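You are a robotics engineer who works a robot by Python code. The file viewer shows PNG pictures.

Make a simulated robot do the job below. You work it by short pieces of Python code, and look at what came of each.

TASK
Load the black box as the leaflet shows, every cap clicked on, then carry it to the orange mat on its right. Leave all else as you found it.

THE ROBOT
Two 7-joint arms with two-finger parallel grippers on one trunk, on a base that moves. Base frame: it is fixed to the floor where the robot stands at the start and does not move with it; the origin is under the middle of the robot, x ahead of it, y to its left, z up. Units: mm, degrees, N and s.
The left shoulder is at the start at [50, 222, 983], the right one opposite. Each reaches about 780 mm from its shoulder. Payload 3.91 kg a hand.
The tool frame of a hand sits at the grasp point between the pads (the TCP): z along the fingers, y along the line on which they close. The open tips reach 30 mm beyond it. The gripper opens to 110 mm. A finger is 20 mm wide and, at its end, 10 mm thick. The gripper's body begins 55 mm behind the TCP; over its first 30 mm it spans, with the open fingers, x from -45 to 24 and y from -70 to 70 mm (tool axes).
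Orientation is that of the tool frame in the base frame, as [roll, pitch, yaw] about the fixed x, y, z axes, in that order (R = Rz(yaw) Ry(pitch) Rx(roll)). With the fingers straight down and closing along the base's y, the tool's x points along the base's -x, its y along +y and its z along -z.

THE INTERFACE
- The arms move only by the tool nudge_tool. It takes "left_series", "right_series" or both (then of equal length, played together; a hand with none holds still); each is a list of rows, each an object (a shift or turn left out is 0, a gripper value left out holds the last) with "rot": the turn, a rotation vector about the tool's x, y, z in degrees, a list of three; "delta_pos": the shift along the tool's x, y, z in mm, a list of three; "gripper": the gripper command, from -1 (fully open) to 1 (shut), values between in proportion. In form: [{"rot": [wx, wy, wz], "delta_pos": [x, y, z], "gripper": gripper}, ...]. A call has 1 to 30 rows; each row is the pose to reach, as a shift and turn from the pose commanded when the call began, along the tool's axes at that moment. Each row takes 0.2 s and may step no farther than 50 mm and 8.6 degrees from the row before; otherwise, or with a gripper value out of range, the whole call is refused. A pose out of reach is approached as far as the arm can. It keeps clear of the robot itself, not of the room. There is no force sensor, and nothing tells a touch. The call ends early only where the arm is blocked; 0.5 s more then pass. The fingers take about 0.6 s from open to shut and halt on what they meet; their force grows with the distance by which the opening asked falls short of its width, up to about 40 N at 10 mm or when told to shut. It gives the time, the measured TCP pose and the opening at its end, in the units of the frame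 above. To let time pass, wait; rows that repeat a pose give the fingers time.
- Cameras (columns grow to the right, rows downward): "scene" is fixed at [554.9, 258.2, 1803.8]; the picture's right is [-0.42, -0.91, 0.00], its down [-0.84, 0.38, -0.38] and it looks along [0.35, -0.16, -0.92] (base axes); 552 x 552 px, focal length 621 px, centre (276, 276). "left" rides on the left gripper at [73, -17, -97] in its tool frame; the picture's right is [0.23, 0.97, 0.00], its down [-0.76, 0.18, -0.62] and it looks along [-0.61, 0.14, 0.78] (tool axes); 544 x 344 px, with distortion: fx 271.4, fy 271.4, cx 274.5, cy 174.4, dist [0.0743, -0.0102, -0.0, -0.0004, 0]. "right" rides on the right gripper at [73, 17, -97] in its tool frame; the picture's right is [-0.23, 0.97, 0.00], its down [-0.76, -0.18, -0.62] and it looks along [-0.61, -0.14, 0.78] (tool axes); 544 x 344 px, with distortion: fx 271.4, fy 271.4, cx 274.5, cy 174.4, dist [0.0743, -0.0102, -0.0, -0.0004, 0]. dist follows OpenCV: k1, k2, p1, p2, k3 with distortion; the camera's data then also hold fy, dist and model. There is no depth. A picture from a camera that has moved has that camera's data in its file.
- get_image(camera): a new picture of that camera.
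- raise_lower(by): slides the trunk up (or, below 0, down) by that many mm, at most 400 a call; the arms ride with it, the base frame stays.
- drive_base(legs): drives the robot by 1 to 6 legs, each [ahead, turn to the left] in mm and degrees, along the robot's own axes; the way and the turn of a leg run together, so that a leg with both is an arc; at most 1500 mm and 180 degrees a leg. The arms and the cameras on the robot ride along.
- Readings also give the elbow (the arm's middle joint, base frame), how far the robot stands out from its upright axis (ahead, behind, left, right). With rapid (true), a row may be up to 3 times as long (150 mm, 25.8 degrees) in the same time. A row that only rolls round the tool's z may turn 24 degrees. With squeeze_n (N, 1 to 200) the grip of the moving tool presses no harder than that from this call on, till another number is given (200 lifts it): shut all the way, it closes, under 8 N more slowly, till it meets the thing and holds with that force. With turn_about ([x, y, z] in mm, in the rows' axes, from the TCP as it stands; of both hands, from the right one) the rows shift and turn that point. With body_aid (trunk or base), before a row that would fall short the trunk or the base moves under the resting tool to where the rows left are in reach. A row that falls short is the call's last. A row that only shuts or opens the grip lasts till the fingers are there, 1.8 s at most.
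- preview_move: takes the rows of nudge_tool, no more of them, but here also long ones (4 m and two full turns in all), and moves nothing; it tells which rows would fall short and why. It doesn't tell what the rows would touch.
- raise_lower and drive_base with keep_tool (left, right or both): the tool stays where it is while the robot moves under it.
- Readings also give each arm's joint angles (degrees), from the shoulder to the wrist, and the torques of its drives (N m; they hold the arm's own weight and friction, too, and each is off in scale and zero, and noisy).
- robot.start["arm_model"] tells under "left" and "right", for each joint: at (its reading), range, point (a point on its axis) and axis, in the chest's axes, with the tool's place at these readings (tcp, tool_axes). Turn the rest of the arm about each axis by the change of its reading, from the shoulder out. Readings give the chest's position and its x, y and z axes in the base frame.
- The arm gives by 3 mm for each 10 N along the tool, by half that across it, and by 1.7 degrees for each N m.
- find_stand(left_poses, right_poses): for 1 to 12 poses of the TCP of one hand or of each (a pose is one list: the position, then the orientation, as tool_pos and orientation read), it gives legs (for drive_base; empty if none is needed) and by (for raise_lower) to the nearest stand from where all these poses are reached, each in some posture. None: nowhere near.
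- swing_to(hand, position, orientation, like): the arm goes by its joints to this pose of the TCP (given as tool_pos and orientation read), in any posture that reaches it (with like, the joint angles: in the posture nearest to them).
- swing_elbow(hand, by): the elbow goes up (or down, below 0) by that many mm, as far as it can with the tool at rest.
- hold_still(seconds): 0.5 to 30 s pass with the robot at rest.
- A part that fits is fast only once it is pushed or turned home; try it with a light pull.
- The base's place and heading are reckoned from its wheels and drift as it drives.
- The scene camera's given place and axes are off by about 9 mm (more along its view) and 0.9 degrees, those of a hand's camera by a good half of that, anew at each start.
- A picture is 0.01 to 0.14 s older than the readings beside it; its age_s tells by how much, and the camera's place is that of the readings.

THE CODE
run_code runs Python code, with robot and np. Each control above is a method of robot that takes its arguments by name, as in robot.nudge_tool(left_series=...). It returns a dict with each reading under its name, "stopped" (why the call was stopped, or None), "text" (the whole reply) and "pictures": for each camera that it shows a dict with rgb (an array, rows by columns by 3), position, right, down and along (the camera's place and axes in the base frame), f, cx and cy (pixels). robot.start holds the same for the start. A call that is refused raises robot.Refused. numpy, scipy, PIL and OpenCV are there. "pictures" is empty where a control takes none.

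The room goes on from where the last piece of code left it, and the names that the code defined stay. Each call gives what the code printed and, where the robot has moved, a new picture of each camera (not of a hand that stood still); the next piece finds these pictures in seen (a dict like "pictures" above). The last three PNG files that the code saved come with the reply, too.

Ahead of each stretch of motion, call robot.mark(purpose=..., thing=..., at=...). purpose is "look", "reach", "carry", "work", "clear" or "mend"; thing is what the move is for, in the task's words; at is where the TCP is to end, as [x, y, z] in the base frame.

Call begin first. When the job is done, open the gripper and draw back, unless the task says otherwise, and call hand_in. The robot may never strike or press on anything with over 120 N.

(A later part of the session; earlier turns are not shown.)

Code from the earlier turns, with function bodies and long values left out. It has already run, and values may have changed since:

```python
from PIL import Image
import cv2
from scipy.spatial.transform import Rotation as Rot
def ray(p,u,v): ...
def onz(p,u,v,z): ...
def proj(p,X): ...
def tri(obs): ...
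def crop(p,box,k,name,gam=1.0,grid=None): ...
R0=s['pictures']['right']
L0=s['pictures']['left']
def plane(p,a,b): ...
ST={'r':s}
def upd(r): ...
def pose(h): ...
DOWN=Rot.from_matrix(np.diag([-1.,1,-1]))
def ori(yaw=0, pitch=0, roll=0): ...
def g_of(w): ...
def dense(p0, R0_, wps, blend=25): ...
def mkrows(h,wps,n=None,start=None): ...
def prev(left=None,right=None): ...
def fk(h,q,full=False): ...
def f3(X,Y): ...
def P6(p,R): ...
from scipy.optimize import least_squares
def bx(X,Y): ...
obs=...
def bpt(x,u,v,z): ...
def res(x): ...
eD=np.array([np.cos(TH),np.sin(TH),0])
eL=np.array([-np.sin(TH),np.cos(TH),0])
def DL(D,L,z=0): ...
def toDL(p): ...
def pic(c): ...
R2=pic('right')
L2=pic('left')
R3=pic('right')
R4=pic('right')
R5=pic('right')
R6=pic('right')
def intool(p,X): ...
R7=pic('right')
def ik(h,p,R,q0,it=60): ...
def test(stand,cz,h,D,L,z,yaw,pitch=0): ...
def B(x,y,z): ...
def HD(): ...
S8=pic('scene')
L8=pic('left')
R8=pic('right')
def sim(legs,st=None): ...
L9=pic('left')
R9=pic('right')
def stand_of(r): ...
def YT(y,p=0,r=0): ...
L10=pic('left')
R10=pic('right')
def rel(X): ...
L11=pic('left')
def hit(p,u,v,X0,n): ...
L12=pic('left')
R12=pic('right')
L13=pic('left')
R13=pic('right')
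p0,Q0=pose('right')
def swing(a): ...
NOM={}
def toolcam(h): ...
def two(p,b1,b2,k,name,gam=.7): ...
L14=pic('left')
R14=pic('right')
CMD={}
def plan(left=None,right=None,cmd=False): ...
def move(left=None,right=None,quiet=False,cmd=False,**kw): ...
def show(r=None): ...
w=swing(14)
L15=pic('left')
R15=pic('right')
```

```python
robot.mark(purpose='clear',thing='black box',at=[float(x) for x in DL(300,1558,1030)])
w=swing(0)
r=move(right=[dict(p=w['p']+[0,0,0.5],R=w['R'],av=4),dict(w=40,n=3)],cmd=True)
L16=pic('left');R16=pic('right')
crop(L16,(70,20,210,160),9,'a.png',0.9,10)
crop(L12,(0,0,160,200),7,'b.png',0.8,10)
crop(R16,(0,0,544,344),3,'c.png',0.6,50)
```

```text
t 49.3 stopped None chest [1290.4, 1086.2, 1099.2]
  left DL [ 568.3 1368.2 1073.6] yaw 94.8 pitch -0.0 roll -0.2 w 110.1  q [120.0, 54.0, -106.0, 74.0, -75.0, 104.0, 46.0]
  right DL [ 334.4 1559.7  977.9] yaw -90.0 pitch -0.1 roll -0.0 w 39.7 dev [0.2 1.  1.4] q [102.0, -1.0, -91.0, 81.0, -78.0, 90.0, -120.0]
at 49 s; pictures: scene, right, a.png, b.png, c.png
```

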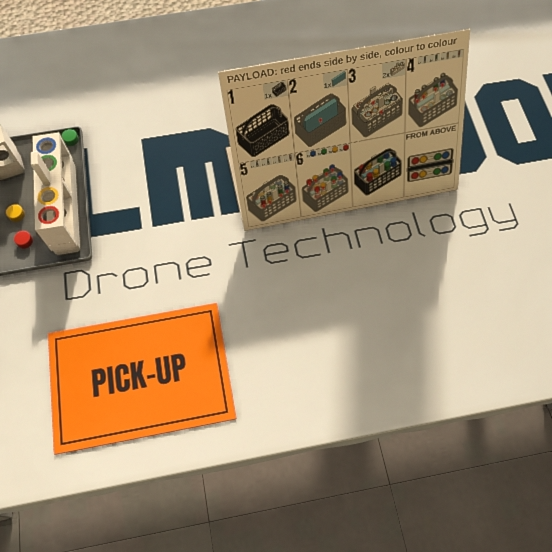

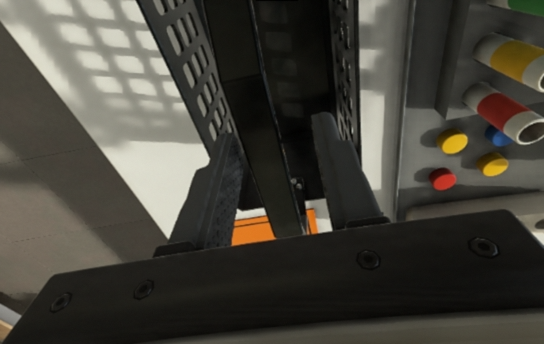

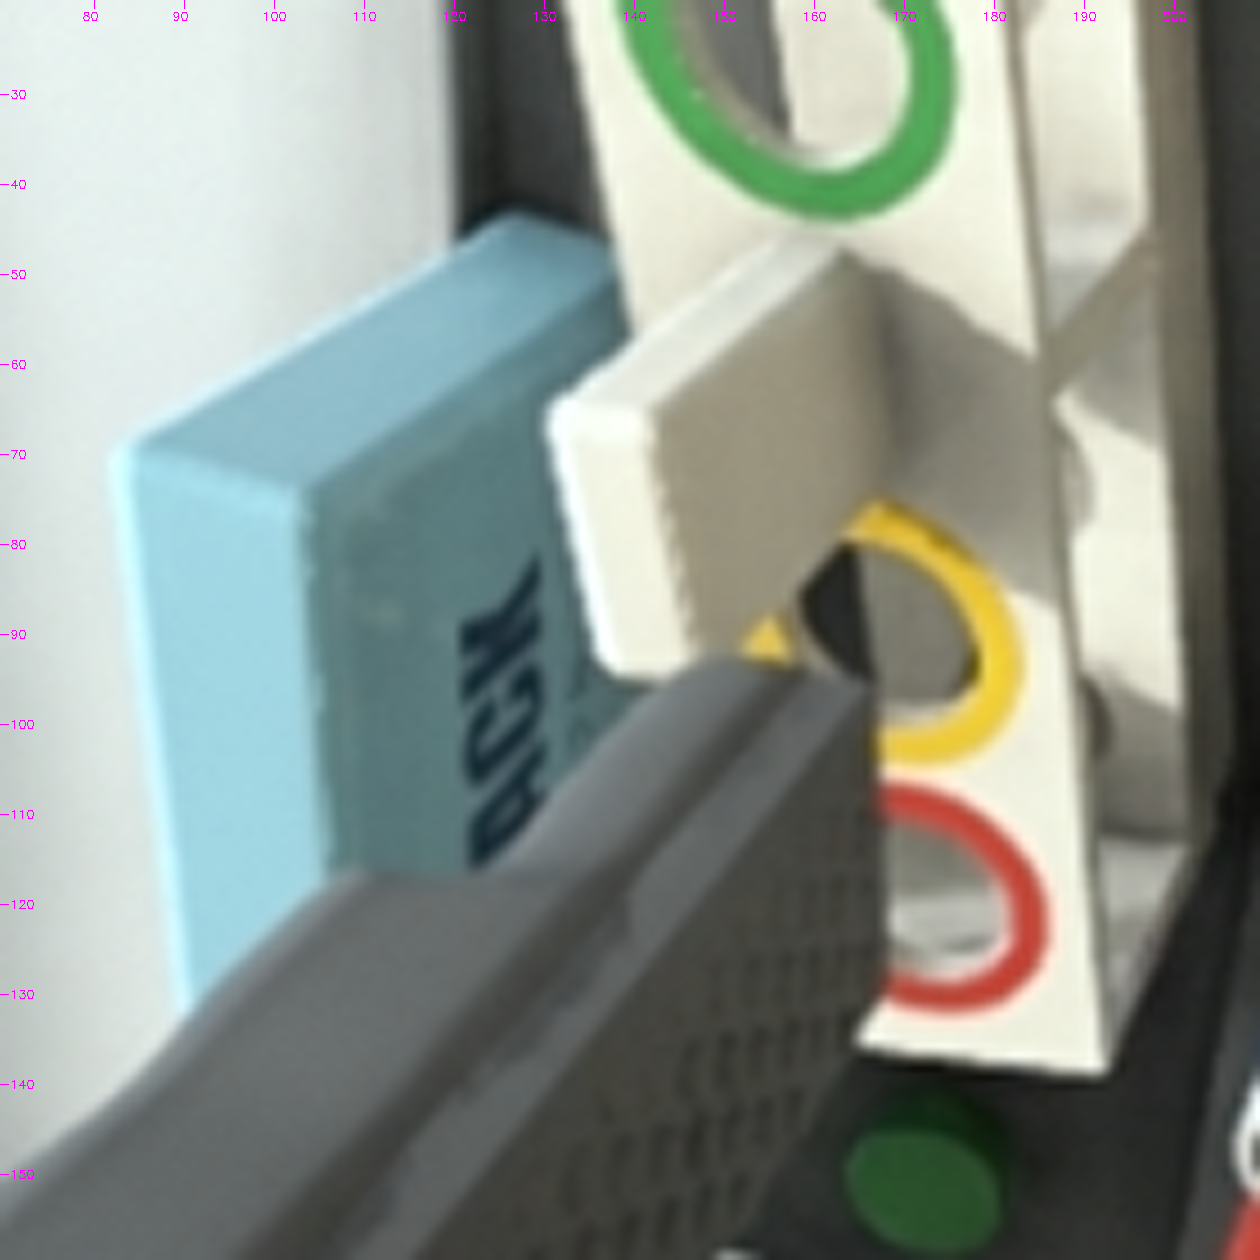

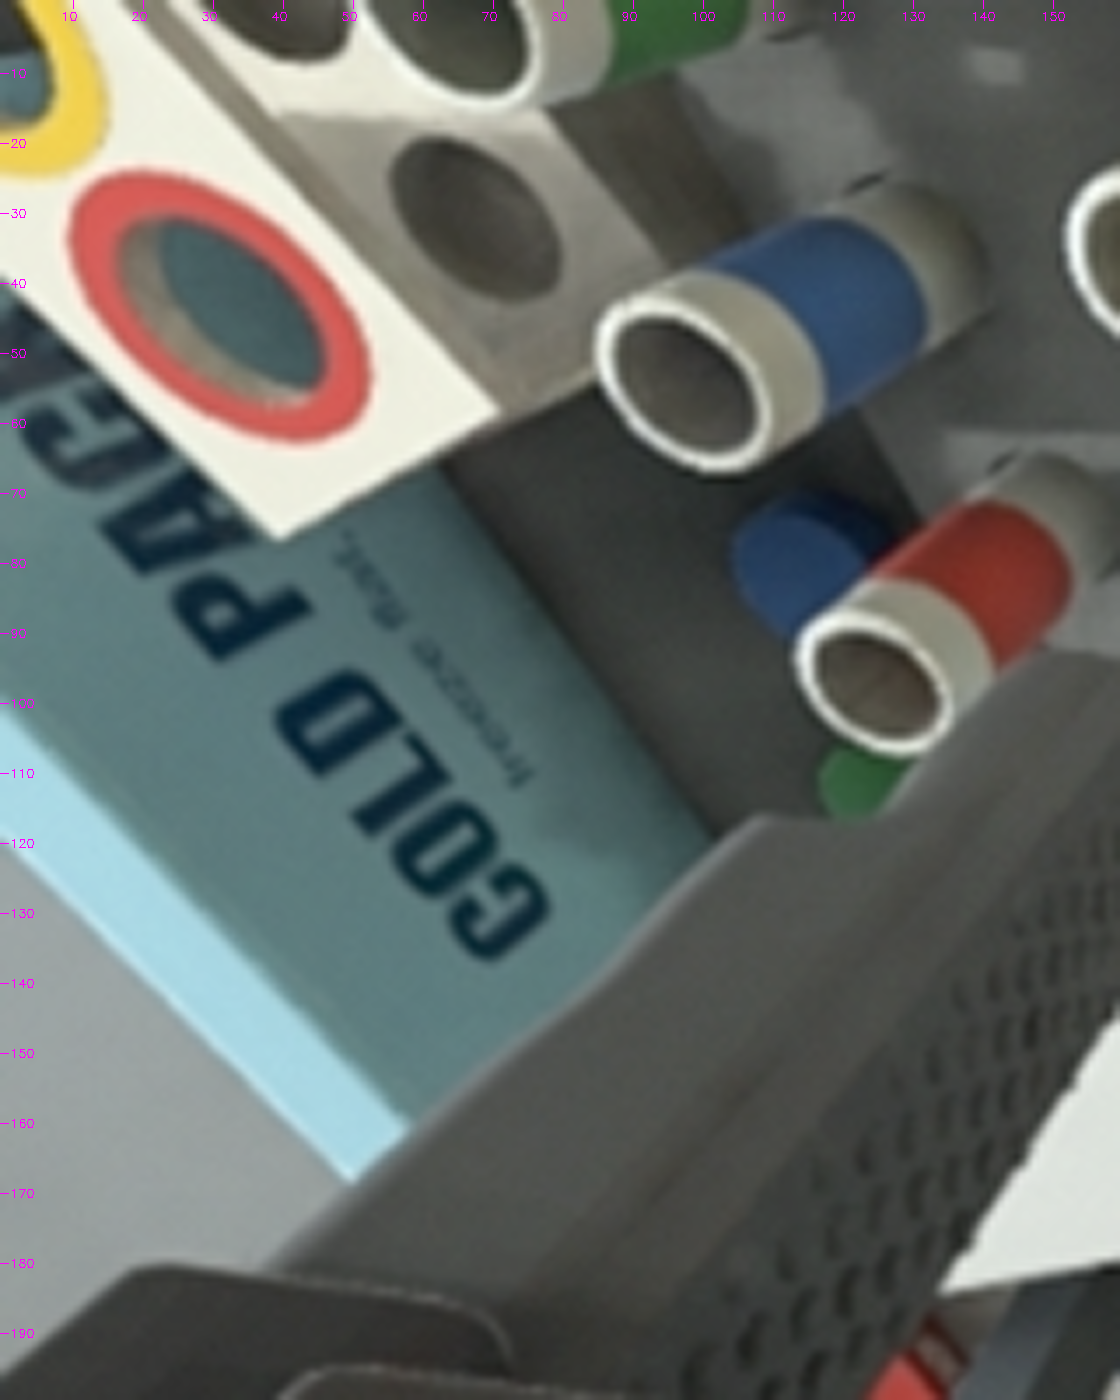

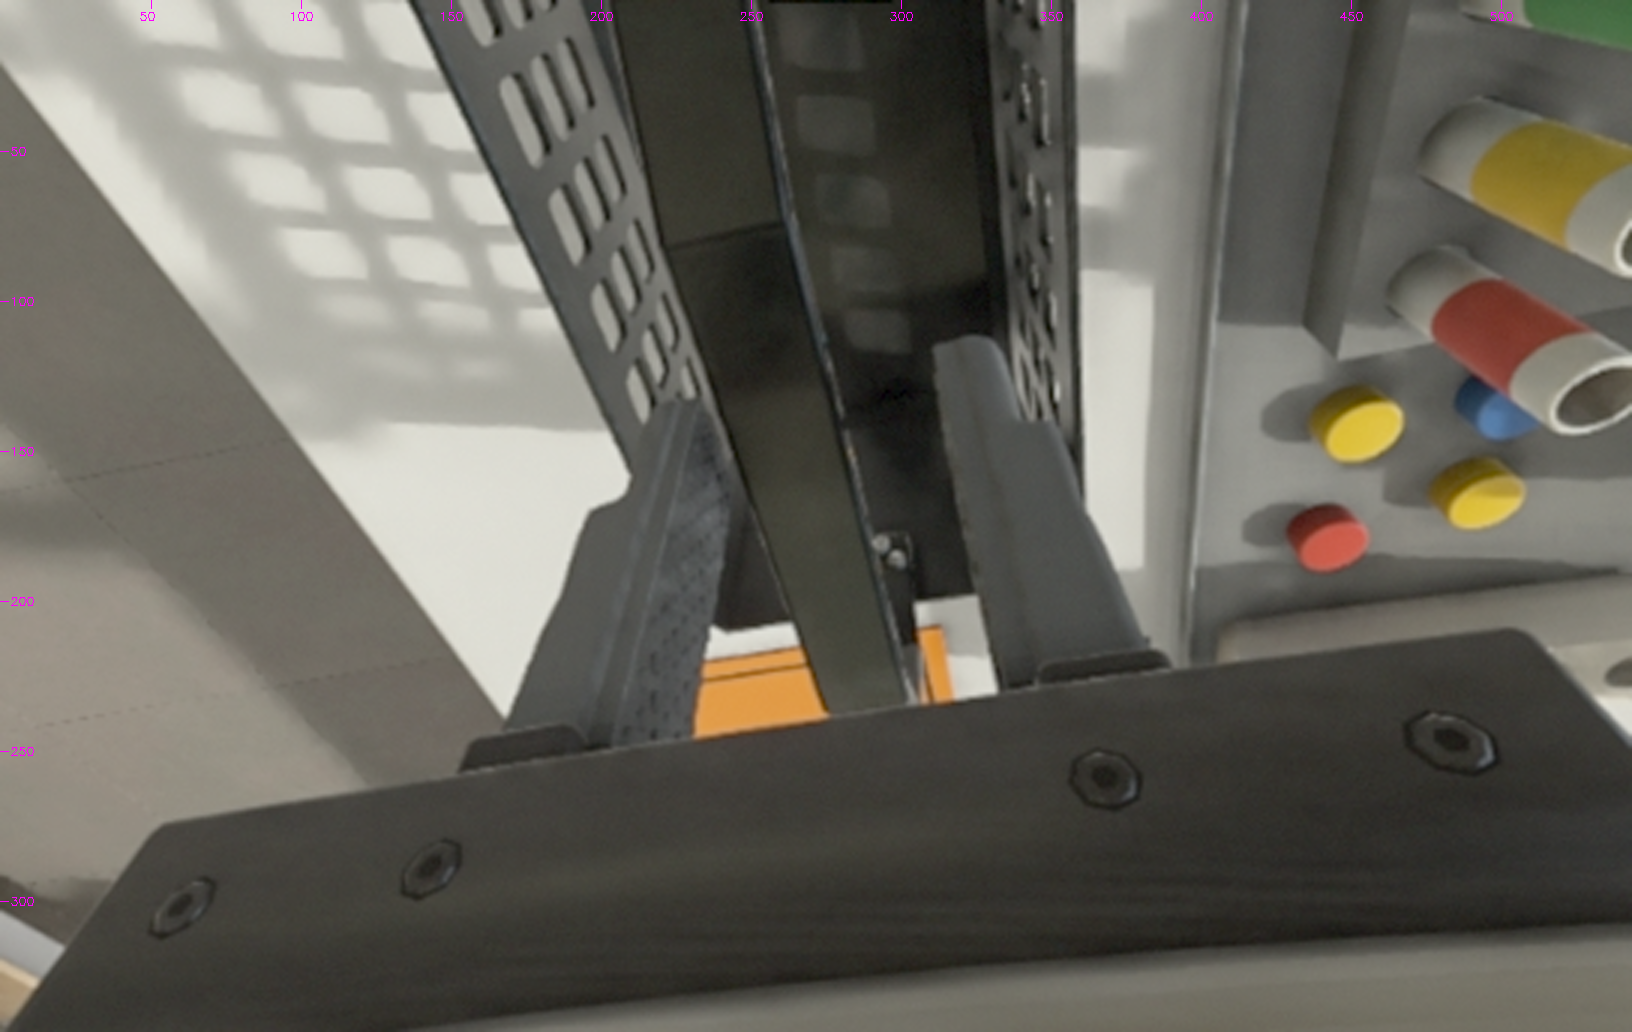

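```python
def vert(p,b,t,z0):
    X=onz(p,*b,z0);o,d=ray(p,*t)
    k=((X-o)[:2]@d[:2])/(d[:2]@d[:2]);Y=o+k*d
    return toDL(X),toDL(Y)
print('pack',vert(L16,(126,43),(82,69.5),768))
print('tab',vert(L16,(163,47),(142,64),866))
for z in (870,890):
    print(z,[toDL(onz(L16,*q,z)) for q in [(82,69.5),(104,74),(90.5,132),(106,117)]],[toDL(onz(L12,*q,z)) for q in [(0,121),(50,168.5),(0,101),(59,160)]])
print('bottom edge',[toDL(onz(L12,*q,768)) for q in [(62,65),(102,119)]])
for n_,a,b in [('blue',(216,147.5),(97.5,54)),('red',(210,173.5),(124.5,97)),('redring',(172,120),(31,43))]:
    X,e=tri([(L16,*a),(L12,*b)]);print(n_,toDL(X),e)
X,e=tri([(L16,280,134),(R16,533,131)]);print('red front',toDL(X),e)
X,e=tri([(L16,297,57),(R16,453.5,142.5)]);print('yellow cap',toDL(X),e)
```

```text
pack (array([ 751., 1451.,  768.]), array([ 750.7, 1451.3,  875.7]))
tab (array([ 677.2, 1405.3,  866. ]), array([ 677.4, 1405.1,  922.7]))
870 [array([ 753.8, 1454.3,  870. ]), array([ 733.1, 1451.9,  870. ]), array([ 753.1, 1532.5,  870. ]), array([ 734.6, 1505. ,  870. ])] [array([ 754.3, 1555.6,  870. ]), array([ 752.4, 1627.2,  870. ]), array([ 733.8, 1535.4,  870. ]), array([ 731.6, 1617.9,  870. ])]
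890 [array([ 743. , 1443.9,  890. ]), array([ 723.6, 1441.6,  890. ]), array([ 742.4, 1516.9,  890. ]), array([ 725. , 1491.2,  890. ])] [array([ 731. , 1550.3,  890. ]), array([ 729.2, 1617.1,  890. ]), array([ 711.9, 1531.5,  890. ]), array([ 709.9, 1608.5,  890. ])]
bottom edge [array([ 722.9, 1529.6,  768. ]), array([ 723.2, 1612.9,  768. ])]
blue [ 605.9 1514.7  860.7] [1.4, 1.4]
red [ 606.1 1561.4  861.4] [1.4, 1.4]
redring [ 665.2 1492.8  857.6] [0.8, 0.8]
red front [ 531.6 1465.6  865. ] [1.7, 1.7]
yellow cap [ 528.9 1394.5  769.6] [1.2, 1.2]
at 49 s; pictures: none, as the robot has not moved
```

```python
def camR(p):
    M=np.array([p['right'],p['down'],p['along']]).T;return Rot.from_matrix(M)
for h,ps in(('left',[L2,L8,L9,L10,L11,L12,L13,L14,L15,L16]),('right',[R2,R3,R4,R5,R6,R7,R8,R9,R10,R12,R13,R14,R15,R16])):
    ts=np.array([p['tR'].inv().apply(p['position']-p['tp']) for p in ps]);Rs=Rot.concatenate([p['tR'].inv()*camR(p) for p in ps]);Rm=Rs.mean()
    print(h,ts.mean(0),ts.std(0).round(2).tolist(),np.degrees((Rm.inv()*Rs).as_rotvec()).std(0).round(2).tolist())
for p in (L13,L14,L15,L16): print(toDL(p['position']),np.round(p['along'],4).tolist(),toDL(p['tp']))
for p in (L14,L15,L16):
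    a=cv2.cvtColor(L13['rgb'][:130,130:330],cv2.COLOR_RGB2GRAY).astype(np.float32);b=cv2.cvtColor(p['rgb'][:130,130:330],cv2.COLOR_RGB2GRAY).astype(np.float32)
    print(cv2.phaseCorrelate(a[:85,:],b[:85,:],cv2.createHanningWindow((200,85),cv2.CV_32F))[0])
```

```text
left [ 72.5 -16.6 -97.4] [1.16, 1.24, 0.99] [0.07, 0.04, 0.05]
right [ 72.8  16.9 -97.5] [0.8, 1.2, 1.02] [0.08, 0.07, 0.08]
[ 592.1 1297.3 1170.2] [-0.0474, 0.6242, -0.7797] [ 570.  1368.  1073.8]
[ 592.4 1298.  1171. ] [-0.0497, 0.6216, -0.7818] [ 567.7 1369.7 1073.1]
[ 590.8 1297.8 1170.9] [-0.0481, 0.6214, -0.7821] [ 568.  1368.6 1073.6]
[ 591.1 1297.6 1170.8] [-0.0486, 0.6217, -0.7818] [ 568.3 1368.2 1073.6]
(-0.004290424349036925, -0.21527322451916575)
(0.04609773103256032, 0.07007530737347878)
(0.06557785147025186, 0.14444637248496406)
at 49 s; pictures: none, as the robot has not moved
```

```python
from scipy.ndimage import map_coordinates,gaussian_filter1d
def fitcirc(p,c,r,dl=3.,it=3,sign=None,n=72,fixr=False,arc=None,tol=.35):
    # horizontal circle near centre c (3D) with radius r; returns centre on that plane, radius, inlier share, rms
    c=np.array(c,float);im=p['rgb'].astype(float);H,W=im.shape[:2];rng=np.random.default_rng(0)
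    for k in range(it):
        d=dl if k==0 else max(1.3,dl/2)
        th=np.linspace(0,2*np.pi,n,endpoint=False);rr=np.linspace(r-d,r+d,41)
        E=np.stack([np.cos(th),np.sin(th),0*th],1)
        P=c+E[:,None]*rr[None,:,None];uv=proj(p,P.reshape(-1,3))
        ok=((uv[:,0]>0)&(uv[:,0]<W-1)&(uv[:,1]>1.5)&(uv[:,1]<H-1)).reshape(n,-1).all(1)
        v=np.stack([map_coordinates(im[...,j],[uv[:,1],uv[:,0]],order=3 if k==it-1 else 1,mode='nearest').reshape(n,-1) for j in range(3)],-1)
        g=gaussian_filter1d(v,1.5,axis=1,order=1,mode='nearest')
        g=np.linalg.norm(g,axis=2) if sign is None else g@np.array(sign,float)
        j=g[:,2:-2].argmax(1)+2;ok&=(j>2)&(j<38);gm=g[np.arange(n),j];ok&=gm>0.12*np.percentile(gm,80)
        a,b,cc=g[np.arange(n),j-1],gm,g[np.arange(n),j+1];off=np.clip((a-cc)/(2*(a-2*b+cc)-1e-9),-.5,.5)
        if arc is not None: ok&=np.array([arc(e) for e in E])
        pts=(c+E*(rr[j]+off*(rr[1]-rr[0]))[:,None])[ok,:2]
        if len(pts)<10: return None
        best=None
        for _ in range(150):
            q=pts[rng.choice(len(pts),3,replace=False)]
            try: x=np.linalg.solve(np.c_[2*q,np.ones(3)],(q**2).sum(1))
            except Exception: continue
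            R_=np.sqrt(max(x[2]+x[0]**2+x[1]**2,0))
            if abs(R_-r)>(0.5 if fixr else 0.2*r): continue
            e=np.abs(np.linalg.norm(pts-x[:2],axis=1)-R_);sc=np.minimum(e,tol*1.5).sum()
            if best is None or sc<best[0]:best=(sc,x[:2],R_)
        if best is None: return None
        x=np.r_[best[1],r if fixr else best[2]]
        for _ in range(3):
            e=np.linalg.norm(pts-x[:2],axis=1)-x[2];inl=np.abs(e)<tol*1.5
            if inl.sum()<6: return None
            u=(pts[inl]-x[:2]);u/=np.linalg.norm(u,axis=1)[:,None]
            if fixr: x[:2]+=np.linalg.lstsq(u,e[inl],rcond=None)[0]
            else: x+=np.linalg.lstsq(np.c_[u,np.ones(inl.sum())],e[inl],rcond=None)[0]
        c[:2]=x[:2];r=x[2]
    return c,r,inl.sum()/n,float(np.sqrt((e[inl]**2).mean()))
def drawc(p,circs,name,k=3,box=None,gam=.8,polys=()):
    x0,y0,x1,y1=box or (0,0,544,280)
    im=cv2.resize(((p['rgb'][y0:y1,x0:x1]/255.)**gam*255).astype(np.uint8),None,fx=k,fy=k,interpolation=cv2.INTER_CUBIC)
    th=np.linspace(0,2*np.pi,40)
    for c,r in circs:
        uv=(proj(p,np.array(c)+r*np.stack([np.cos(th),np.sin(th),0*th],1))-[x0,y0]+.5)*k-.5
        for q in uv:
            if np.abs(q).max()<5000: cv2.circle(im,(int(round(q[0])),int(round(q[1]))),1,(255,0,255),-1)
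    for P in polys:
        P=np.array(P,float);P=np.vstack([np.linspace(P[i],P[i+1],12) for i in range(len(P)-1)])
        uv=(proj(p,P)-[x0,y0]+.5)*k-.5
        cv2.polylines(im,[np.clip(uv,-5000,5000).round().astype(np.int32)],False,(255,0,255),1,cv2.LINE_AA)
    if name: Image.fromarray(im).save(name)
    return im
ZT={'t':861,'r':858,'c':771};RT={'t':8.5,'r':17.5,'c':14}
SG={'t':(1,1,1),'r':None,'c':None}
G=dict(
 L16=dict(tG2=(223,118),tB2=(216.5,147.5),tR2=(210,173.5),tY2=(205,196),tR1=(280,134),tY1=(269.5,162),tG1=(260,185.5),tB1=(252,206),r2G=(157,23),r2Y=(168,90),r2R=(172,120),cB1=(258,41),cY2=(297,57),cG2=(172,151.5)),
 L12=dict(tB2=(97.5,54),tR2=(124.5,97),tY1=(165,38),tG1=(187,84),tB1=(203,121),r2R=(31,43)),
 R16=dict(tR1=(533,131),cY2=(453.5,142.5),cR1=(443.5,180),cY1=(494,166)),
 R14=dict(tR1=(487,104),tY1=(501,55),cY2=(415,129),cR1=(409,163),cY1=(447,146),cB1=(452,116),cG1=(520,171)),
 R15=dict(cY2=(469,147),cR1=(456,185),cY1=(513,174)),
 L11=dict(tB1=(452,30)),
 L10=dict(r2R=f3(1287,985),r2Y=f3(1298,908),r2B=f3(1328,738),r1B=f3(1472,680),r1G=f3(1553,725),cY1=f3(1464,945)),
 R10=dict(r2R=f3(260,966),r2Y=f3(308,868),r2G=f3(378,728),r2B=f3(411,660),tG2=f3(418,945),cG1=f3(504,563)),
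 R9=dict(r2R=f3(1270,765),r2Y=f3(1308,718),r1B=f3(1590,585),tG2=f3(1425,856),tB2=f3(1358,905),tR2=f3(1287,965),cY1=f3(1497,820),cY2=f3(1550,965)))
OBS=[];ims=[]
for pn,d in G.items():
    p=globals()[pn];cs=[]
    for k,q in d.items():
        f=fitcirc(p,onz(p,*q,ZT[k[0]]),RT[k[0]],sign=SG[k[0]])
        if f is None: print(pn,k,None);continue
        print(pn,k,toDL(f[0]),'r %.2f in %.2f rms %.2f'%f[1:]);cs.append(f[:2])
        if f[2]>.45: OBS.append((pn,k,proj(p,f[0])[0],f[1]/(p['position'][2]-f[0][2])))
    ims.append(drawc(p,cs,None,k=2,box=(0,0,544,230)))
Image.fromarray(np.vstack([np.hstack(ims[i:i+2]) for i in (0,2,6)])).save('a.png')
```

```text
L16 tG2 [ 604.6 1468.   861. ] r 9.46 in 0.93 rms 0.14
L16 tB2 [ 605.  1515.1  861. ] r 9.40 in 0.96 rms 0.15
L16 tR2 [ 605.3 1562.1  861. ] r 9.33 in 0.97 rms 0.14
L16 tY2 [ 605.6 1609.4  861. ] r 9.30 in 1.00 rms 0.21
L16 tR1 [ 529.5 1468.5  861. ] r 9.44 in 0.93 rms 0.12
L16 tY1 [ 529.7 1515.7  861. ] r 9.33 in 0.99 rms 0.18
L16 tG1 [ 529.9 1562.8  861. ] r 9.46 in 0.79 rms 0.22
L16 tB1 [ 530.5 1610.   861. ] r 9.29 in 0.89 rms 0.20
L16 r2G [ 685.8 1388.3  858. ] r 17.89 in 0.89 rms 0.10
L16 r2Y [ 672.  1454.4  858. ] r 17.32 in 0.46 rms 0.19
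L16 r2R [ 665.2 1491.5  858. ] r 17.69 in 0.60 rms 0.14
L16 cB1 [ 585.4 1392.3  771. ] r 14.51 in 0.69 rms 0.23
L16 cY2 [ 528.7 1393.7  771. ] r 14.45 in 1.00 rms 0.19
L16 cG2 [ 679.7 1608.9  771. ] r 14.61 in 0.81 rms 0.21
L12 tB2 [ 607.4 1516.2  861. ] r 9.59 in 1.00 rms 0.10
L12 tR2 [ 607.8 1563.3  861. ] r 9.53 in 1.00 rms 0.17
L12 tY1 [ 532.4 1516.7  861. ] r 9.71 in 1.00 rms 0.11
L12 tG1 [ 532.7 1563.7  861. ] r 9.61 in 1.00 rms 0.10
L12 tB1 [ 533.1 1610.9  861. ] r 9.52 in 1.00 rms 0.13
L12 r2R [ 666.1 1494.3  858. ] r 17.85 in 1.00 rms 0.12
R16 tR1 [ 536.5 1462.   861. ] r 9.77 in 0.72 rms 0.15
R16 cY2 [ 530.3 1394.1  771. ] r 14.44 in 0.97 rms 0.19
R16 cR1 [ 527.4 1329.6  771. ] r 14.62 in 0.94 rms 0.24
R16 cY1 [ 587.2 1341.8  771. ] r 14.48 in 0.93 rms 0.19
R14 tR1 [ 540.6 1459.9  861. ] r 9.83 in 0.85 rms 0.20
R14 tY1 [ 541.2 1508.5  861. ] r 9.85 in 1.00 rms 0.20
R14 cY2 [ 532.2 1391.9  771. ] r 14.69 in 0.99 rms 0.16
R14 cR1 [ 529.3 1327.3  771. ] r 14.75 in 0.94 rms 0.17
R14 cY1 [ 589.6 1339.5  771. ] r 14.72 in 0.92 rms 0.19
R14 cB1 [ 589.6 1389.9  771. ] r 14.70 in 0.72 rms 0.24
R14 cG1 [ 745.8 1223.4  771. ] r 15.21 in 0.51 rms 0.19
R15 cY2 [ 529.9 1392.5  771. ] r 14.44 in 0.97 rms 0.19
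R15 cR1 [ 527.  1327.9  771. ] r 14.67 in 0.90 rms 0.21
R15 cY1 [ 587. 1340.  771.] r 14.53 in 0.96 rms 0.21
L11 tB1 [ 531.3 1606.   861. ] r 9.70 in 0.94 rms 0.17
L10 r2R [ 673.2 1490.8  858. ] r 17.70 in 0.81 rms 0.17
L10 r2Y [ 680.6 1453.7  858. ] r 17.73 in 0.88 rms 0.19
L10 r2B [ 701.3 1350.7  858. ] r 17.60 in 0.85 rms 0.22
L10 r1B [ 658.6 1249.5  858. ] r 17.60 in 0.90 rms 0.23
L10 r1G [ 621.  1250.4  858. ] r 17.73 in 0.89 rms 0.20
L10 cY1 [ 594.9 1345.6  771. ] r 14.43 in 0.93 rms 0.22
R10 r2R [ 674.  1490.4  858. ] r 18.09 in 1.00 rms 0.16
R10 r2Y [ 681.1 1452.8  858. ] r 18.13 in 0.83 rms 0.19
R10 r2G [ 694.  1385.4  858. ] r 18.05 in 0.82 rms 0.18
R10 r2B [ 701.2 1347.8  858. ] r 18.00 in 0.96 rms 0.18
R10 tG2 [ 612.8 1465.2  861. ] r 9.60 in 0.96 rms 0.16
R10 cG1 [ 743.2 1228.8  771. ] r 14.84 in 0.68 rms 0.25
R9 r2R [ 660.9 1487.2  858. ] r 17.73 in 0.99 rms 0.17
R9 r2Y [ 667.3 1449.9  858. ] r 17.91 in 0.83 rms 0.19
R9 r1B [ 639.7 1246.7  858. ] r 17.68 in 0.88 rms 0.22
R9 tG2 [ 598.9 1461.9  861. ] r 9.26 in 0.96 rms 0.20
R9 tB2 [ 600.2 1508.8  861. ] r 9.42 in 1.00 rms 0.24
R9 tR2 [ 601.8 1555.9  861. ] r 9.55 in 1.00 rms 0.17
R9 cY1 [ 577.7 1345.2  771. ] r 14.39 in 0.96 rms 0.17
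R9 cY2 [ 522.8 1397.5  771. ] r 14.36 in 0.72 rms 0.19
at 49 s; pictures: none, as the robot has not moved
```

```python
def matcorner(p,q,dirs,z=757):
    # dark border lines leaving the corner in two directions on the plane
    c=onz(p,*q,z);im=p['rgb'].astype(float)[...,0];dirs=[np.array(d,float) for d in dirs]
    for it in range(3):
        lines=[]
        for d in dirs:
            n=np.array([-d[1],d[0],0]);pts=[];ss=np.linspace(-5,5,41)
            for t in np.arange(7,60,2.):
                uv=proj(p,c+t*d+ss[:,None]*n)
                if uv.min()<1 or uv[:,0].max()>im.shape[1]-2 or uv[:,1].max()>im.shape[0]-2: continue
                v=map_coordinates(im,[uv[:,1],uv[:,0]],order=1)
                if v.max()<100 or min(v[0],v[-1])<v.min()+15: continue
                w=np.clip((min(v[:8].max(),v[-8:].max())+v.min())/2-v,0,None)
                if w.sum()>0: pts.append((t,(w@ss)/w.sum()))
            pts=np.array(pts)
            if len(pts)<5: return None
            a=np.polyfit(pts[:,0],pts[:,1],1);e=np.abs(np.polyval(a,pts[:,0])-pts[:,1]);m=e<=max(.5,np.percentile(e,70));a=np.polyfit(pts[m,0],pts[m,1],1)
            lines.append((c+a[1]*n,d+a[0]*n))
        t=np.linalg.lstsq(np.c_[lines[0][1],-lines[1][1]],lines[1][0]-lines[0][0],rcond=None)[0];c=lines[0][0]+t[0]*lines[0][1]
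        dirs=[l[1]/np.linalg.norm(l[1]) for l in lines]
    return proj(p,c)[0]
MD=dict(mTL=(-eD,-eL),mTR=(-eD,eL),mBL=(eD,-eL),mBR=(eD,eL))
M=dict(S0=dict(mTL=(55.5,338.7),mTR=(210.3,310.5),mBR=(226.7,411.5),mBL=(61.2,443.5)),L1=dict(mTL=(281.6,95.8),mTR=(197.3,40.5),mBL=(329,63.5)),
 L8=dict(mTL=(191.5,152.5),mTR=(76.8,65.8),mBL=(244.2,116.5)),R8=dict(mBR=(409,22),mBL=(520,93),mTL=(440,161)),
 R10=dict(mBL=f3(1405,940),mBR=f3(1357,557),mTR=f3(1106,498)),L16=dict(mTL=(475.5,15.8)),R12=dict(mBL=(407,126)),L2=dict(mTL=(172,3.5)))
for pn,d in M.items():
    for k,q in d.items():
        uv=matcorner(globals()[pn],q,MD[k]);print(pn,k,q,uv)
        if uv is not None and np.linalg.norm(uv-q)<4: OBS.append((pn,k,uv,None))
G2=dict(S0=dict(r1R=(48.1,214.3),r1Y=(47.6,195.3),r1B=(45.6,145),cR1=(21.7,237),cY1=(13.7,210.5),cG1=(69,134.7)),L2=dict(r1R=(89.5,58),r1Y=(79,62.5),cR1=(131.5,55.5),cY2=(152.5,73)))
for pn,d in G2.items():
    p=globals()[pn]
    for k,q in d.items():
        f=fitcirc(p,onz(p,*q,ZT[k[0]]),RT[k[0]],sign=SG[k[0]],tol=.6,dl=4)
        if f and f[2]>.45: OBS.append((pn,k,proj(p,f[0])[0],None));print(pn,k,f[1:])
STAND={'S0':'A','L1':'A','L2':'B','L8':'B','R8':'B','R9':'C','L10':'D','R10':'D','L11':'D'}
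TIPS=[('left',110.1,[(167.0,95.5),(168.4,130.2),(376.2,138.0),(360.9,166.2)]),('right',109.9,[(172.2,144.0),(187.1,171.2),(383.0,99.0),(382.7,134.0)]),
      ('right',44.5,[(228.6,132.6),(239.6,161.0),(315.0,113.3),None]),('right',59.6,[(215.4,135.6),(227.3,163.0),(330.2,109.3),None])]
CT={'left':np.array([72.7,-16.8,-97.4]),'right':np.array([72.7,16.8,-97.4])}
CR={h:Rot.concatenate([p['tR'].inv()*camR(p) for p in ps]).mean() for h,ps in(('left',[L2,L8,L9,L10,L11,L12,L13,L14,L15,L16]),('right',[R2,R3,R4,R5,R6,R7,R8,R9,R10,R12,R13,R14,R15,R16]))}
def fuse(p):
    # nominal camera pose, averaged from the picture's data and the tool reading
    if 'tp' not in p: return np.array(p['position'],float),camR(p)
    h=p['h'];return (p['position']+p['tp']+p['tR'].apply(CT[h]))/2,Rot.concatenate([camR(p),p['tR']*CR[h]]).mean()
def withpose(p,pos,R):
    Mx=R.as_matrix();return dict(p,position=pos,right=Mx[:,0],down=Mx[:,1],along=Mx[:,2])
def adj(pos,R,x): return pos+R.apply(x[:3]),R*Rot.from_rotvec(np.radians(x[3:]))
from scipy.sparse import lil_matrix
def BA(OBS,verbose=True):
    pics=sorted({o[0] for o in OBS});pts=sorted({o[1] for o in OBS});stands=sorted({STAND.get(p,'E') for p in pics}-{'E'});cls=sorted({k[0] for k in pts})
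    idx={};x0=[]
    def add(n,v): idx[n]=slice(len(x0),len(x0)+len(v));x0.extend(v)
    for h in('left','right','scene'): add(h,[0]*6)
    for st in stands: add('st'+st,[0]*3)
    for p in pics: add(p,[0]*6)
    Z0=dict(ZT,m=757,R=858,T=880,C=890)
    for c in cls: add('z'+c,[Z0[c]]);add('rad'+c,[RT.get(c.lower(),10)])
    add('fing',[9.5,30,0])
    for k in pts:
        o=[o for o in OBS if o[1]==k];o.sort(key=lambda o:STAND.get(o[0],'E'));o=o[-1];add(k,list(onz(globals()[o[0]],*o[2],Z0[k[0]])[:2]))
    base={p:fuse(globals()[p]) for p in pics};C0=np.array([1200,600,0.])
    by={p:[o for o in OBS if o[0]==p] for p in pics}
    def res(x,det=False):
        out=[];dt=[]
        for pn in pics:
            p=globals()[pn];h=p.get('h','scene' if pn[0]=='S' else 'left' if pn[0]=='L' else 'right')
            pos,R=adj(*base[pn],x[idx[h]]+x[idx[pn]]);st=STAND.get(pn,'E')
            if st!='E':
                v=x[idx['st'+st]];Rz=Rot.from_euler('z',v[2],degrees=True);pos=C0+Rz.apply(pos-C0)+[v[0],v[1],0];R=Rz*R
            q=withpose(p,pos,R);X=np.array([np.r_[x[idx[o[1]]],x[idx['z'+o[1][0]]]] for o in by[pn]]);uv=proj(q,X)
            for o,u,Xo in zip(by[pn],uv,X):
                e=u-o[2];out+=list(e/(.3 if o[1][0]!='m' else .4));dt.append((pn,o[1],e))
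                if o[3]: out.append((x[idx['rad'+o[1][0]]][0]/(pos[2]-Xo[2])/o[3]-1)/.015)
            out+=list(x[idx[pn]]/([.7]*3+[.08]*3 if h!='scene' else [.01]*6))
        for h in('left','right'): out+=list(x[idx[h]]/([3]*3+[.4]*3))
        out+=list(x[idx['scene']]/([7,7,12]+[.7]*3))
        fw,fz,fo=x[idx['fing']];out+=[(fw-9.7)/.5,(fz-30)/.5,fo/.3]
        for h,w,qs in TIPS:
            q=withpose(L13,*adj(CT[h],CR[h],x[idx[h]]));y=w/2+fo
            uv=proj(q,[[fw,-y,fz],[-fw,-y,fz],[fw,y,fz],[-fw,y,fz]])
            for u,o in zip(uv,qs):
                if o: out+=list((u-o)/.4);dt.append((h,'tip',u-o))
        return dt if det else np.array(out)
    f=least_squares(res,np.array(x0,float),loss='soft_l1',f_scale=2,x_scale='jac',max_nfev=25)
    cov=np.linalg.pinv(f.jac.T@f.jac);sd=np.sqrt(np.diag(cov));sol={k:f.x[v] for k,v in idx.items()}
    if verbose:
        for k in ['left','right','scene','fing']+['st'+s_ for s_ in stands]+['z'+c for c in cls]+['rad'+c for c in cls]: print(k,sol[k].round(2).tolist(),'+-',sd[idx[k]].round(2).tolist())
        dt=res(f.x,True);print('rms px',np.sqrt(np.mean([e@e for _,_,e in dt])),'worst',[(a,b,e.round(1).tolist()) for a,b,e in sorted(dt,key=lambda t:-t[2]@t[2])[:6]])
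    return sol
import time;t0=time.time()
SOL=BA(OBS);print(time.time()-t0)
```

```text
S0 mTL (55.5, 338.7) [ 55.4 338.9]
S0 mTR (210.3, 310.5) [210.3 310.6]
S0 mBR (226.7, 411.5) [226.5 411.4]
S0 mBL (61.2, 443.5) [ 61.1 443.6]
L1 mTL (281.6, 95.8) [281.6  95.9]
L1 mTR (197.3, 40.5) [196.9  40.7]
L1 mBL (329, 63.5) [329.2  63.5]
L8 mTL (191.5, 152.5) [191.3 152.8]
L8 mTR (76.8, 65.8) [76.6 66.3]
L8 mBL (244.2, 116.5) [243.7 116.8]
R8 mBR (409, 22) None
R8 mBL (520, 93) [518.6  94.9]
R8 mTL (440, 161) None
R10 mBL (75.16666666666669, 30.166666666666686) [76.2 30.5]
R10 mBR (91.16666666666669, 157.83333333333334) [ 91.6 158. ]
R10 mTR (174.83333333333331, 177.5) [174.8 177.9]
L16 mTL (475.5, 15.8) None
R12 mBL (407, 126) [407.5 126.1]
L2 mTL (172, 3.5) None
S0 r1R (np.float64(17.677018713207925), np.float64(1.0), 0.2494616895830979)
S0 r1Y (np.float64(17.987042666863314), np.float64(0.9305555555555556), 0.3164033215977688)
S0 r1B (np.float64(17.712225024634577), np.float64(1.0), 0.2585345198936188)
S0 cR1 (np.float64(14.739657843722497), np.float64(0.8888888888888888), 0.3439212286344703)
S0 cY1 (np.float64(14.72115399759742), np.float64(1.0), 0.3149462000480612)
S0 cG1 (np.float64(14.563553070983216), np.float64(0.7638888888888888), 0.3560186146603826)
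L2 r1R (np.float64(17.62925684224552), np.float64(0.8333333333333334), 0.3086115167826924)
L2 r1Y (np.float64(14.345381989613037), np.float64(0.6944444444444444), 0.33475516418252876)
L2 cR1 (np.float64(14.53223269915697), np.float64(0.7777777777777778), 0.3935143124757359)
L2 cY2 (np.float64(14.607798859621875), np.float64(0.9305555555555556), 0.32274418976669783)
left [1.97, 0.86, -3.27, 0.03, -0.58, 0.27] +- [0.32, 0.41, 0.64, 0.1, 0.1, 0.08]
right [0.93, -2.27, -0.64, -0.07, -0.47, -0.1] +- [0.24, 0.42, 0.7, 0.1, 0.08, 0.07]
scene [2.88, 2.72, 14.22, 1.05, 0.09, 0.56] +- [4.7, 4.62, 3.08, 0.21, 0.27, 0.33]
fing [9.76, 30.14, 0.7] +- [0.08, 0.49, 0.17]
stA [34.96, -18.53, 0.08] +- [3.6, 4.2, 0.36]
stB [33.98, -11.88, 0.51] +- [1.96, 1.71, 0.25]
stC [10.36, -1.42, 1.17] +- [1.39, 1.48, 0.18]
stD [-0.61, 0.29, 0.05] +- [0.99, 0.95, 0.13]
zc [768.3] +- [1.1]
zm [752.0] +- [1.47]
zr [859.4] +- [0.96]
zt [865.08] +- [0.92]
radc [14.7] +- [0.07]
radm [10.0] +- [0.0]
radr [17.8] +- [0.08]
radt [9.45] +- [0.04]
rms px 0.2775567331512028 worst [('right', 'tip', [-0.1, 1.2]), ('right', 'tip', [-0.8, -0.3]), ('right', 'tip', [-0.1, -0.8]), ('S0', 'r1Y', [0.7, -0.2]), ('right', 'tip', [0.4, 0.6]), ('L2', 'r1Y', [0.6, 0.2])]
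20.21280527114868
at 49 s; pictures: none, as the robot has not moved
```

```python
C0=np.array([1200,600,0.])
def cor(p,name=None):
    if isinstance(p,str): name=p;p=globals()[p]
    h=p.get('h','scene' if not name or name[0]=='S' else 'left' if name[0]=='L' else 'right')
    x=SOL[h]+(SOL[name] if name in SOL else 0)
    pos,R=adj(*fuse(p),x);st=STAND.get(name,'E')
    if st!='E':
        v=SOL['st'+st];Rz=Rot.from_euler('z',v[2],degrees=True);pos=C0+Rz.apply(pos-C0)+[v[0],v[1],0];R=Rz*R
    q=withpose(p,pos,R)
    if 'tp' in p:
        t,Rc=adj(CT[h],CR[h],SOL[h]);q['tR']=R*Rc.inv();q['tp']=pos-q['tR'].apply(t)
    return q
for k in sorted(SOL):
    if k[0] in 'trcm' and len(SOL[k])==2: print(k,toDL(np.r_[SOL[k],SOL['z'+k[0]]]),end='; ')
print()
l16,l12,r16,r13=cor('L16'),cor('L12'),cor('R16'),cor('R13')
print('pack',vert(l16,(126,43),(82,69.5),755))
print('tab',vert(l16,(163,47),(142,64),859.4))
for z in (860,870,880):
    print(z,[toDL(onz(l16,*q,z)) for q in [(82,69.5),(104,74),(90.5,132),(106,117)]],[toDL(onz(l12,*q,z)) for q in [(0,121),(50,168.5),(0,101),(59,160)]])
print('bottom edge',[toDL(onz(l12,*q,755)) for q in [(62,65),(102,119)]])
l13=cor('L13')
print('box',vert(l13,(429,127.5),(467,169.5),751),[toDL(onz(l13,*q,751)) for q in [(367.3,109.3),(360,113),(429,127.5),(313,196.5)]])
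for n in ('R5','R6','R4','R3'): STAND[n]='B'
r5,r6,r3,r4=cor('R5'),cor('R6'),cor('R3'),cor('R4')
for n_,a,b in [('far L',(290.5,166),(293.1,184.5)),('far R',(306.4,163.5),(312,181.5)),('end L',(293,175),(296.5,194.3)),('end R',(306.7,173),(314.2,191.5)),('rim',(256.5,162.5),(250.3,174.5)),('rim2',(263,166),(258.3,178.2))]:
    print(n_,*tri([(r3,*a),(r4,*b)]))
r7=cor('R7')
for z in(-5,0,5,10): print(z,[intool(r7,hit(r7,*q,r7['tp']+r7['tR'].apply([0,0,z]),r7['tR'].apply([0,0,1]))) for q in [(231,82),(277,72),(283,236),(250,137),(290,137)]])
crop(L16,(305,95,485,245),8,'a.png',0.55,10)
```

```text
cB1 [ 586.3 1392.1  768.3]; cG1 [ 738.3 1228.1  768.3]; cG2 [ 684.8 1611.9  768.3]; cR1 [ 526.  1329.7  768.3]; cY1 [ 585.7 1341.9  768.3]; cY2 [ 529.2 1394.2  768.3]; mBL [ 140.4 1287.8  752. ]; mBR [ 136.7 1014.9  752. ]; mTL [ 322.2 1285.6  752. ]; mTR [ 318.4 1012.3  752. ]; r1B [ 650.3 1247.1  859.4]; r1G [ 612.4 1248.5  859.4]; r1R [ 506.3 1251.6  859.4]; r1Y [ 544.5 1248.8  859.4]; r2B [ 694.3 1349.3  859.4]; r2G [ 687.4 1386.5  859.4]; r2R [ 667.6 1490.7  859.4]; r2Y [ 674.5 1453.4  859.4]; tB1 [ 533.4 1608.2  865.1]; tB2 [ 606.8 1513.1  865.1]; tG1 [ 532.5 1561.2  865.1]; tG2 [ 606.2 1466.1  865.1]; tR1 [ 531.  1467.3  865.1]; tR2 [ 607.6 1560.1  865.1]; tY1 [ 531.9 1514.3  865.1]; tY2 [ 608.5 1607.5  865.1]; 
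pack (array([ 760.1, 1454.4,  755. ]), array([ 759.5, 1455. ,  866.8]))
tab (array([ 681.2, 1406.5,  859.4]), array([ 681.3, 1406.5,  917.8]))
860 [array([ 763.3, 1458.6,  860. ]), array([ 741.5, 1456.1,  860. ]), array([ 763.4, 1540.6,  860. ]), array([ 743.6, 1511.9,  860. ])] [array([ 770.9, 1554.5,  860. ]), array([ 769.6, 1629.4,  860. ]), array([ 749.1, 1533.6,  860. ]), array([ 747.7, 1620. ,  860. ])]
870 [array([ 757.8, 1453.4,  870. ]), array([ 736.6, 1451. ,  870. ]), array([ 757.9, 1532.8,  870. ]), array([ 738.7, 1505. ,  870. ])] [array([ 759.1, 1552. ,  870. ]), array([ 757.9, 1624.5,  870. ]), array([ 738.1, 1531.8,  870. ]), array([ 736.7, 1615.4,  870. ])]
880 [array([ 752.2, 1448.2,  880. ]), array([ 731.8, 1445.9,  880. ]), array([ 752.4, 1525.1,  880. ]), array([ 733.8, 1498.1,  880. ])] [array([ 747.4, 1549.5,  880. ]), array([ 746.1, 1619.6,  880. ]), array([ 727., 1530.,  880.]), array([ 725.7, 1610.7,  880. ])]
bottom edge [array([ 736.7, 1527.3,  755. ]), array([ 737.8, 1614.1,  755. ])]
box (array([ 271.7, 1442.2,  751. ]), array([ 271.6, 1442.1,  868.5])) [array([ 387.8, 1442. ,  751. ]), array([ 396. , 1451.3,  751. ]), array([ 271.7, 1442.2,  751. ]), array([ 397.4, 1653.1,  751. ])]
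far L [ 877.4 -122.9  956.9] [0.0, 0.0]
far R [ 894.3 -117.8  952.7] [0.8, 0.8]
end L [ 887.4 -141.8  947.1] [0.3, 0.3]
end R [ 903.  -135.4  945.1] [0.3, 0.3]
rim [ 847.7 -185.7  878.1] [0.0, 0.0]
rim2 [ 859.6 -194.1  871.5] [0.1, 0.1]
-5 [array([45.7, -4.3, -5. ]), array([45.4, 11.5, -5. ]), array([-37.7,  -4.5,  -5. ]), array([23.8, -4.2, -5. ]), array([20.3, 10.9, -5. ])]
0 [array([44.1, -5.6, -0. ]), array([43.8, 11.1,  0. ]), array([-43.8,  -5.7,  -0. ]), array([21.1, -5.5,  0. ]), array([17.3, 10.5, -0. ])]
5 [array([42.5, -6.8,  5. ]), array([42.2, 10.8,  5. ]), array([-49.9,  -7. ,   5. ]), array([18.3, -6.7,  5. ]), array([14.4, 10.1,  5. ])]
10 [array([40.9, -8. , 10. ]), array([40.6, 10.4, 10. ]), array([-56.1,  -8.2,  10. ]), array([15.5, -7.9, 10. ]), array([11.4,  9.7, 10. ])]
at 49 s; pictures: a.png
```

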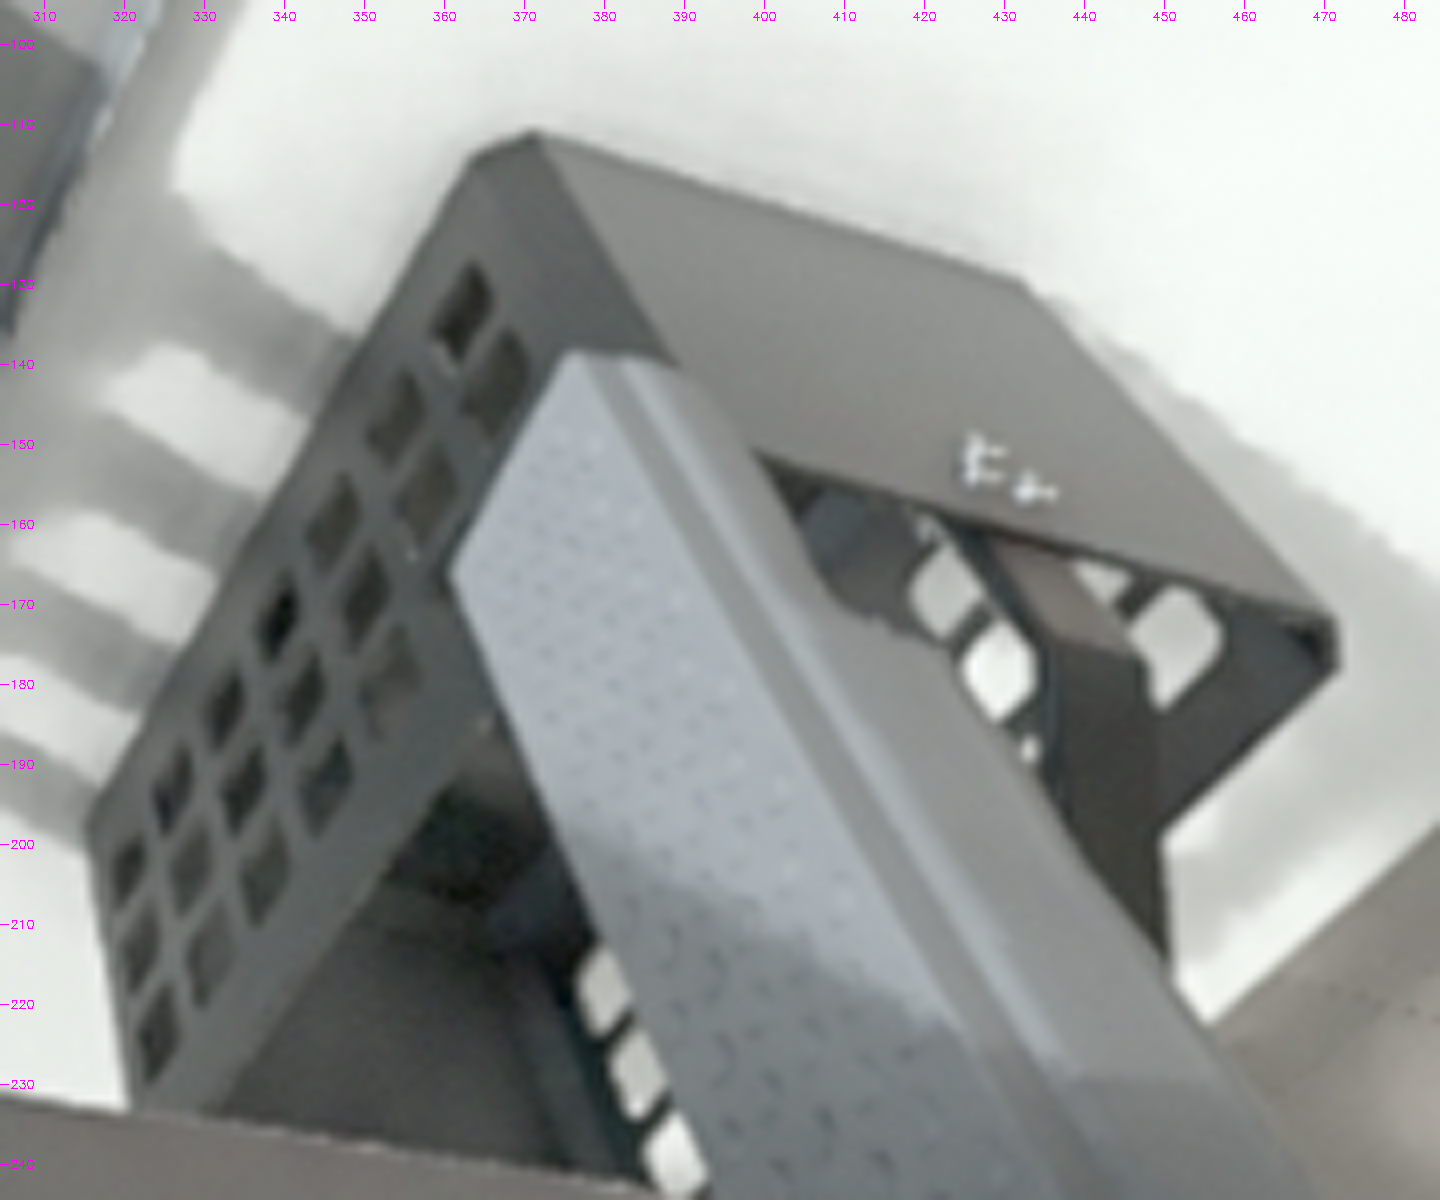

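```python
s0=cor('S0')
def res(x):
    o=[]
    for (sa,ca,sb,cb,t),q in obs:
        o+=list(proj(s0,bpt(x,sa*(x[3]-ca*x[5]),sb*(x[4]-cb*x[5]),751+t*x[6]))[0]-q)
    return o
f=least_squares(res,[840,-70,-1.06,105,60,6,117]);xb2=f.x;print(xb2,np.degrees(xb2[2]),np.abs(res(xb2)).max())
nrm=np.array([-np.sin(xb2[2]),np.cos(xb2[2]),0]);ax=np.array([np.cos(xb2[2]),np.sin(xb2[2]),0]);cb=np.array([xb2[0],xb2[1],0])
for a,b in [((935,175),(1015,222)),((878,238),(957,285)),((570,655),(657,705)),((478,790),(560,843)),((372,985),(452,1040)),((357,1025),(445,1085))]:
    m=(np.array(bx(*a))+np.array(bx(*b)))/2;X=hit(s0,*m,cb,nrm)
    print('S0 handle u %.1f z %.1f w %.1f'%((X-cb)@ax,X[2],np.linalg.norm(onz(s0,*bx(*a),X[2])-onz(s0,*bx(*b),X[2]))))
# handle in the right camera by its width
def bywidth(p,a,b,W):
    o,d1=ray(p,*a);o,d2=ray(p,*b)
    x=least_squares(lambda t:[*(intool(p,o+t[0]*d1)-intool(p,o+t[1]*d2))[[0,2]]*.3,np.linalg.norm(t[0]*d1-t[1]*d2)-W],[100,100]).x
    X=o+(x[0]*d1+x[1]*d2)/2;return intool(p,X),X[2]
for W in(19,20,21):
    print(W,[bywidth(r5,a,b,W) for a,b in [((260,26.5),(293.5,16)),((270.5,102.5),(307.5,93.5)),((284,161.5),(320.5,153.5))]],bywidth(r6,(238,87),(285.5,77.5),W))
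# finger profile
tc={h:withpose(L13,*adj(CT[h],CR[h],SOL[h])) for h in('left','right')}
for q in [(315,113.3),(330,110),(337,113),(346,138),(357,138),(372,175),(389,215),(354,222),(356,219),(395,215),(399,219),(339,227)]:
    print(q,hit(tc['right'],*q,[10,0,0],np.array([1.,0,0]))-[0,22.25,0],end=' ')
print()
print('rack',[toDL(onz(l16,*q,859.4)) for q in [(164.5,136),(192.7,139.3),(132.3,20),(181.3,20)]],[toDL(onz(l12,*q,859.4)) for q in [(39.5,77),(71,58.5)]])
print('tab top',[toDL(onz(l16,*q,917.8)) for q in [(130,64),(142,64),(136,94.5),(147,92)]])
crop(R16,(190,0,400,250),5,'a.png',0.45,10)
crop(S8,(240,180,450,390),6,'b.png',0.5,10)
```

```text
[861.1 -74.   -1.1 108.8  65.8   8.3 118.1] -61.574608798424734 0.596794018508092
S0 handle u 79.9 z 939.3 w 17.7
S0 handle u 52.9 z 955.6 w 17.1
S0 handle u -50.4 z 952.3 w 18.0
S0 handle u -79.8 z 944.9 w 17.5
S0 handle u -105.0 z 893.0 w 18.2
S0 handle u -103.2 z 861.8 w 20.6
19 [(array([46. , 11.4, 74.8]), np.float64(906.9893211805163)), (array([18.9, 11.5, 34.7]), np.float64(947.1992184185553)), (array([-6.5, 12.7, 17.7]), np.float64(964.297428042181))] (array([38.4,  3.7,  9.1]), np.float64(967.5099669843072))
20 [(array([44.5, 11.1, 83.8]), np.float64(897.9790186487758)), (array([16. , 11.1, 41.6]), np.float64(940.3052262130225)), (array([-10.7,  12.4,  23.7]), np.float64(958.3033415193244))] (array([36.5,  2.9, 14.6]), np.float64(961.9510569030551))
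21 [(array([43. , 10.7, 92.8]), np.float64(888.9687161016875)), (array([13.1, 10.8, 48.5]), np.float64(933.4112340398249)), (array([-15. ,  12.1,  29.7]), np.float64(952.3092552070887))] (array([34.6,  2.2, 20.2]), np.float64(956.3921469181998))
(315, 113.3) [10.   0.7 30.2] (330, 110) [10.   8.2 30.2] (337, 113) [10.  10.9 25.6] (346, 138) [10.  10.7  2.5] (357, 138) [10.  14.8  0.9] (372, 175) [ 10.   14.4 -23.3] (389, 215) [ 10.   14.2 -41.6] (354, 222) [ 10.    4.2 -42.4] (356, 219) [ 10.    5.  -41.4] (395, 215) [ 10.   15.7 -41.9] (399, 219) [ 10.   16.2 -43.6] (339, 227) [ 10.   -0.3 -43.5] 
rack [array([ 674.7, 1518. ,  859.4]), array([ 639. , 1511.7,  859.4]), array([ 710.7, 1390.8,  859.4]), array([ 664.8, 1375.2,  859.4])] [array([ 686.1, 1520.2,  859.4]), array([ 639.7, 1511. ,  859.4])]
tab top [array([ 691.3, 1409.9,  917.8]), array([ 681.3, 1406.5,  917.8]), array([ 686.8, 1437.8,  917.8]), array([ 677. , 1431.9,  917.8])]
at 49 s; pictures: a.png, b.png
```

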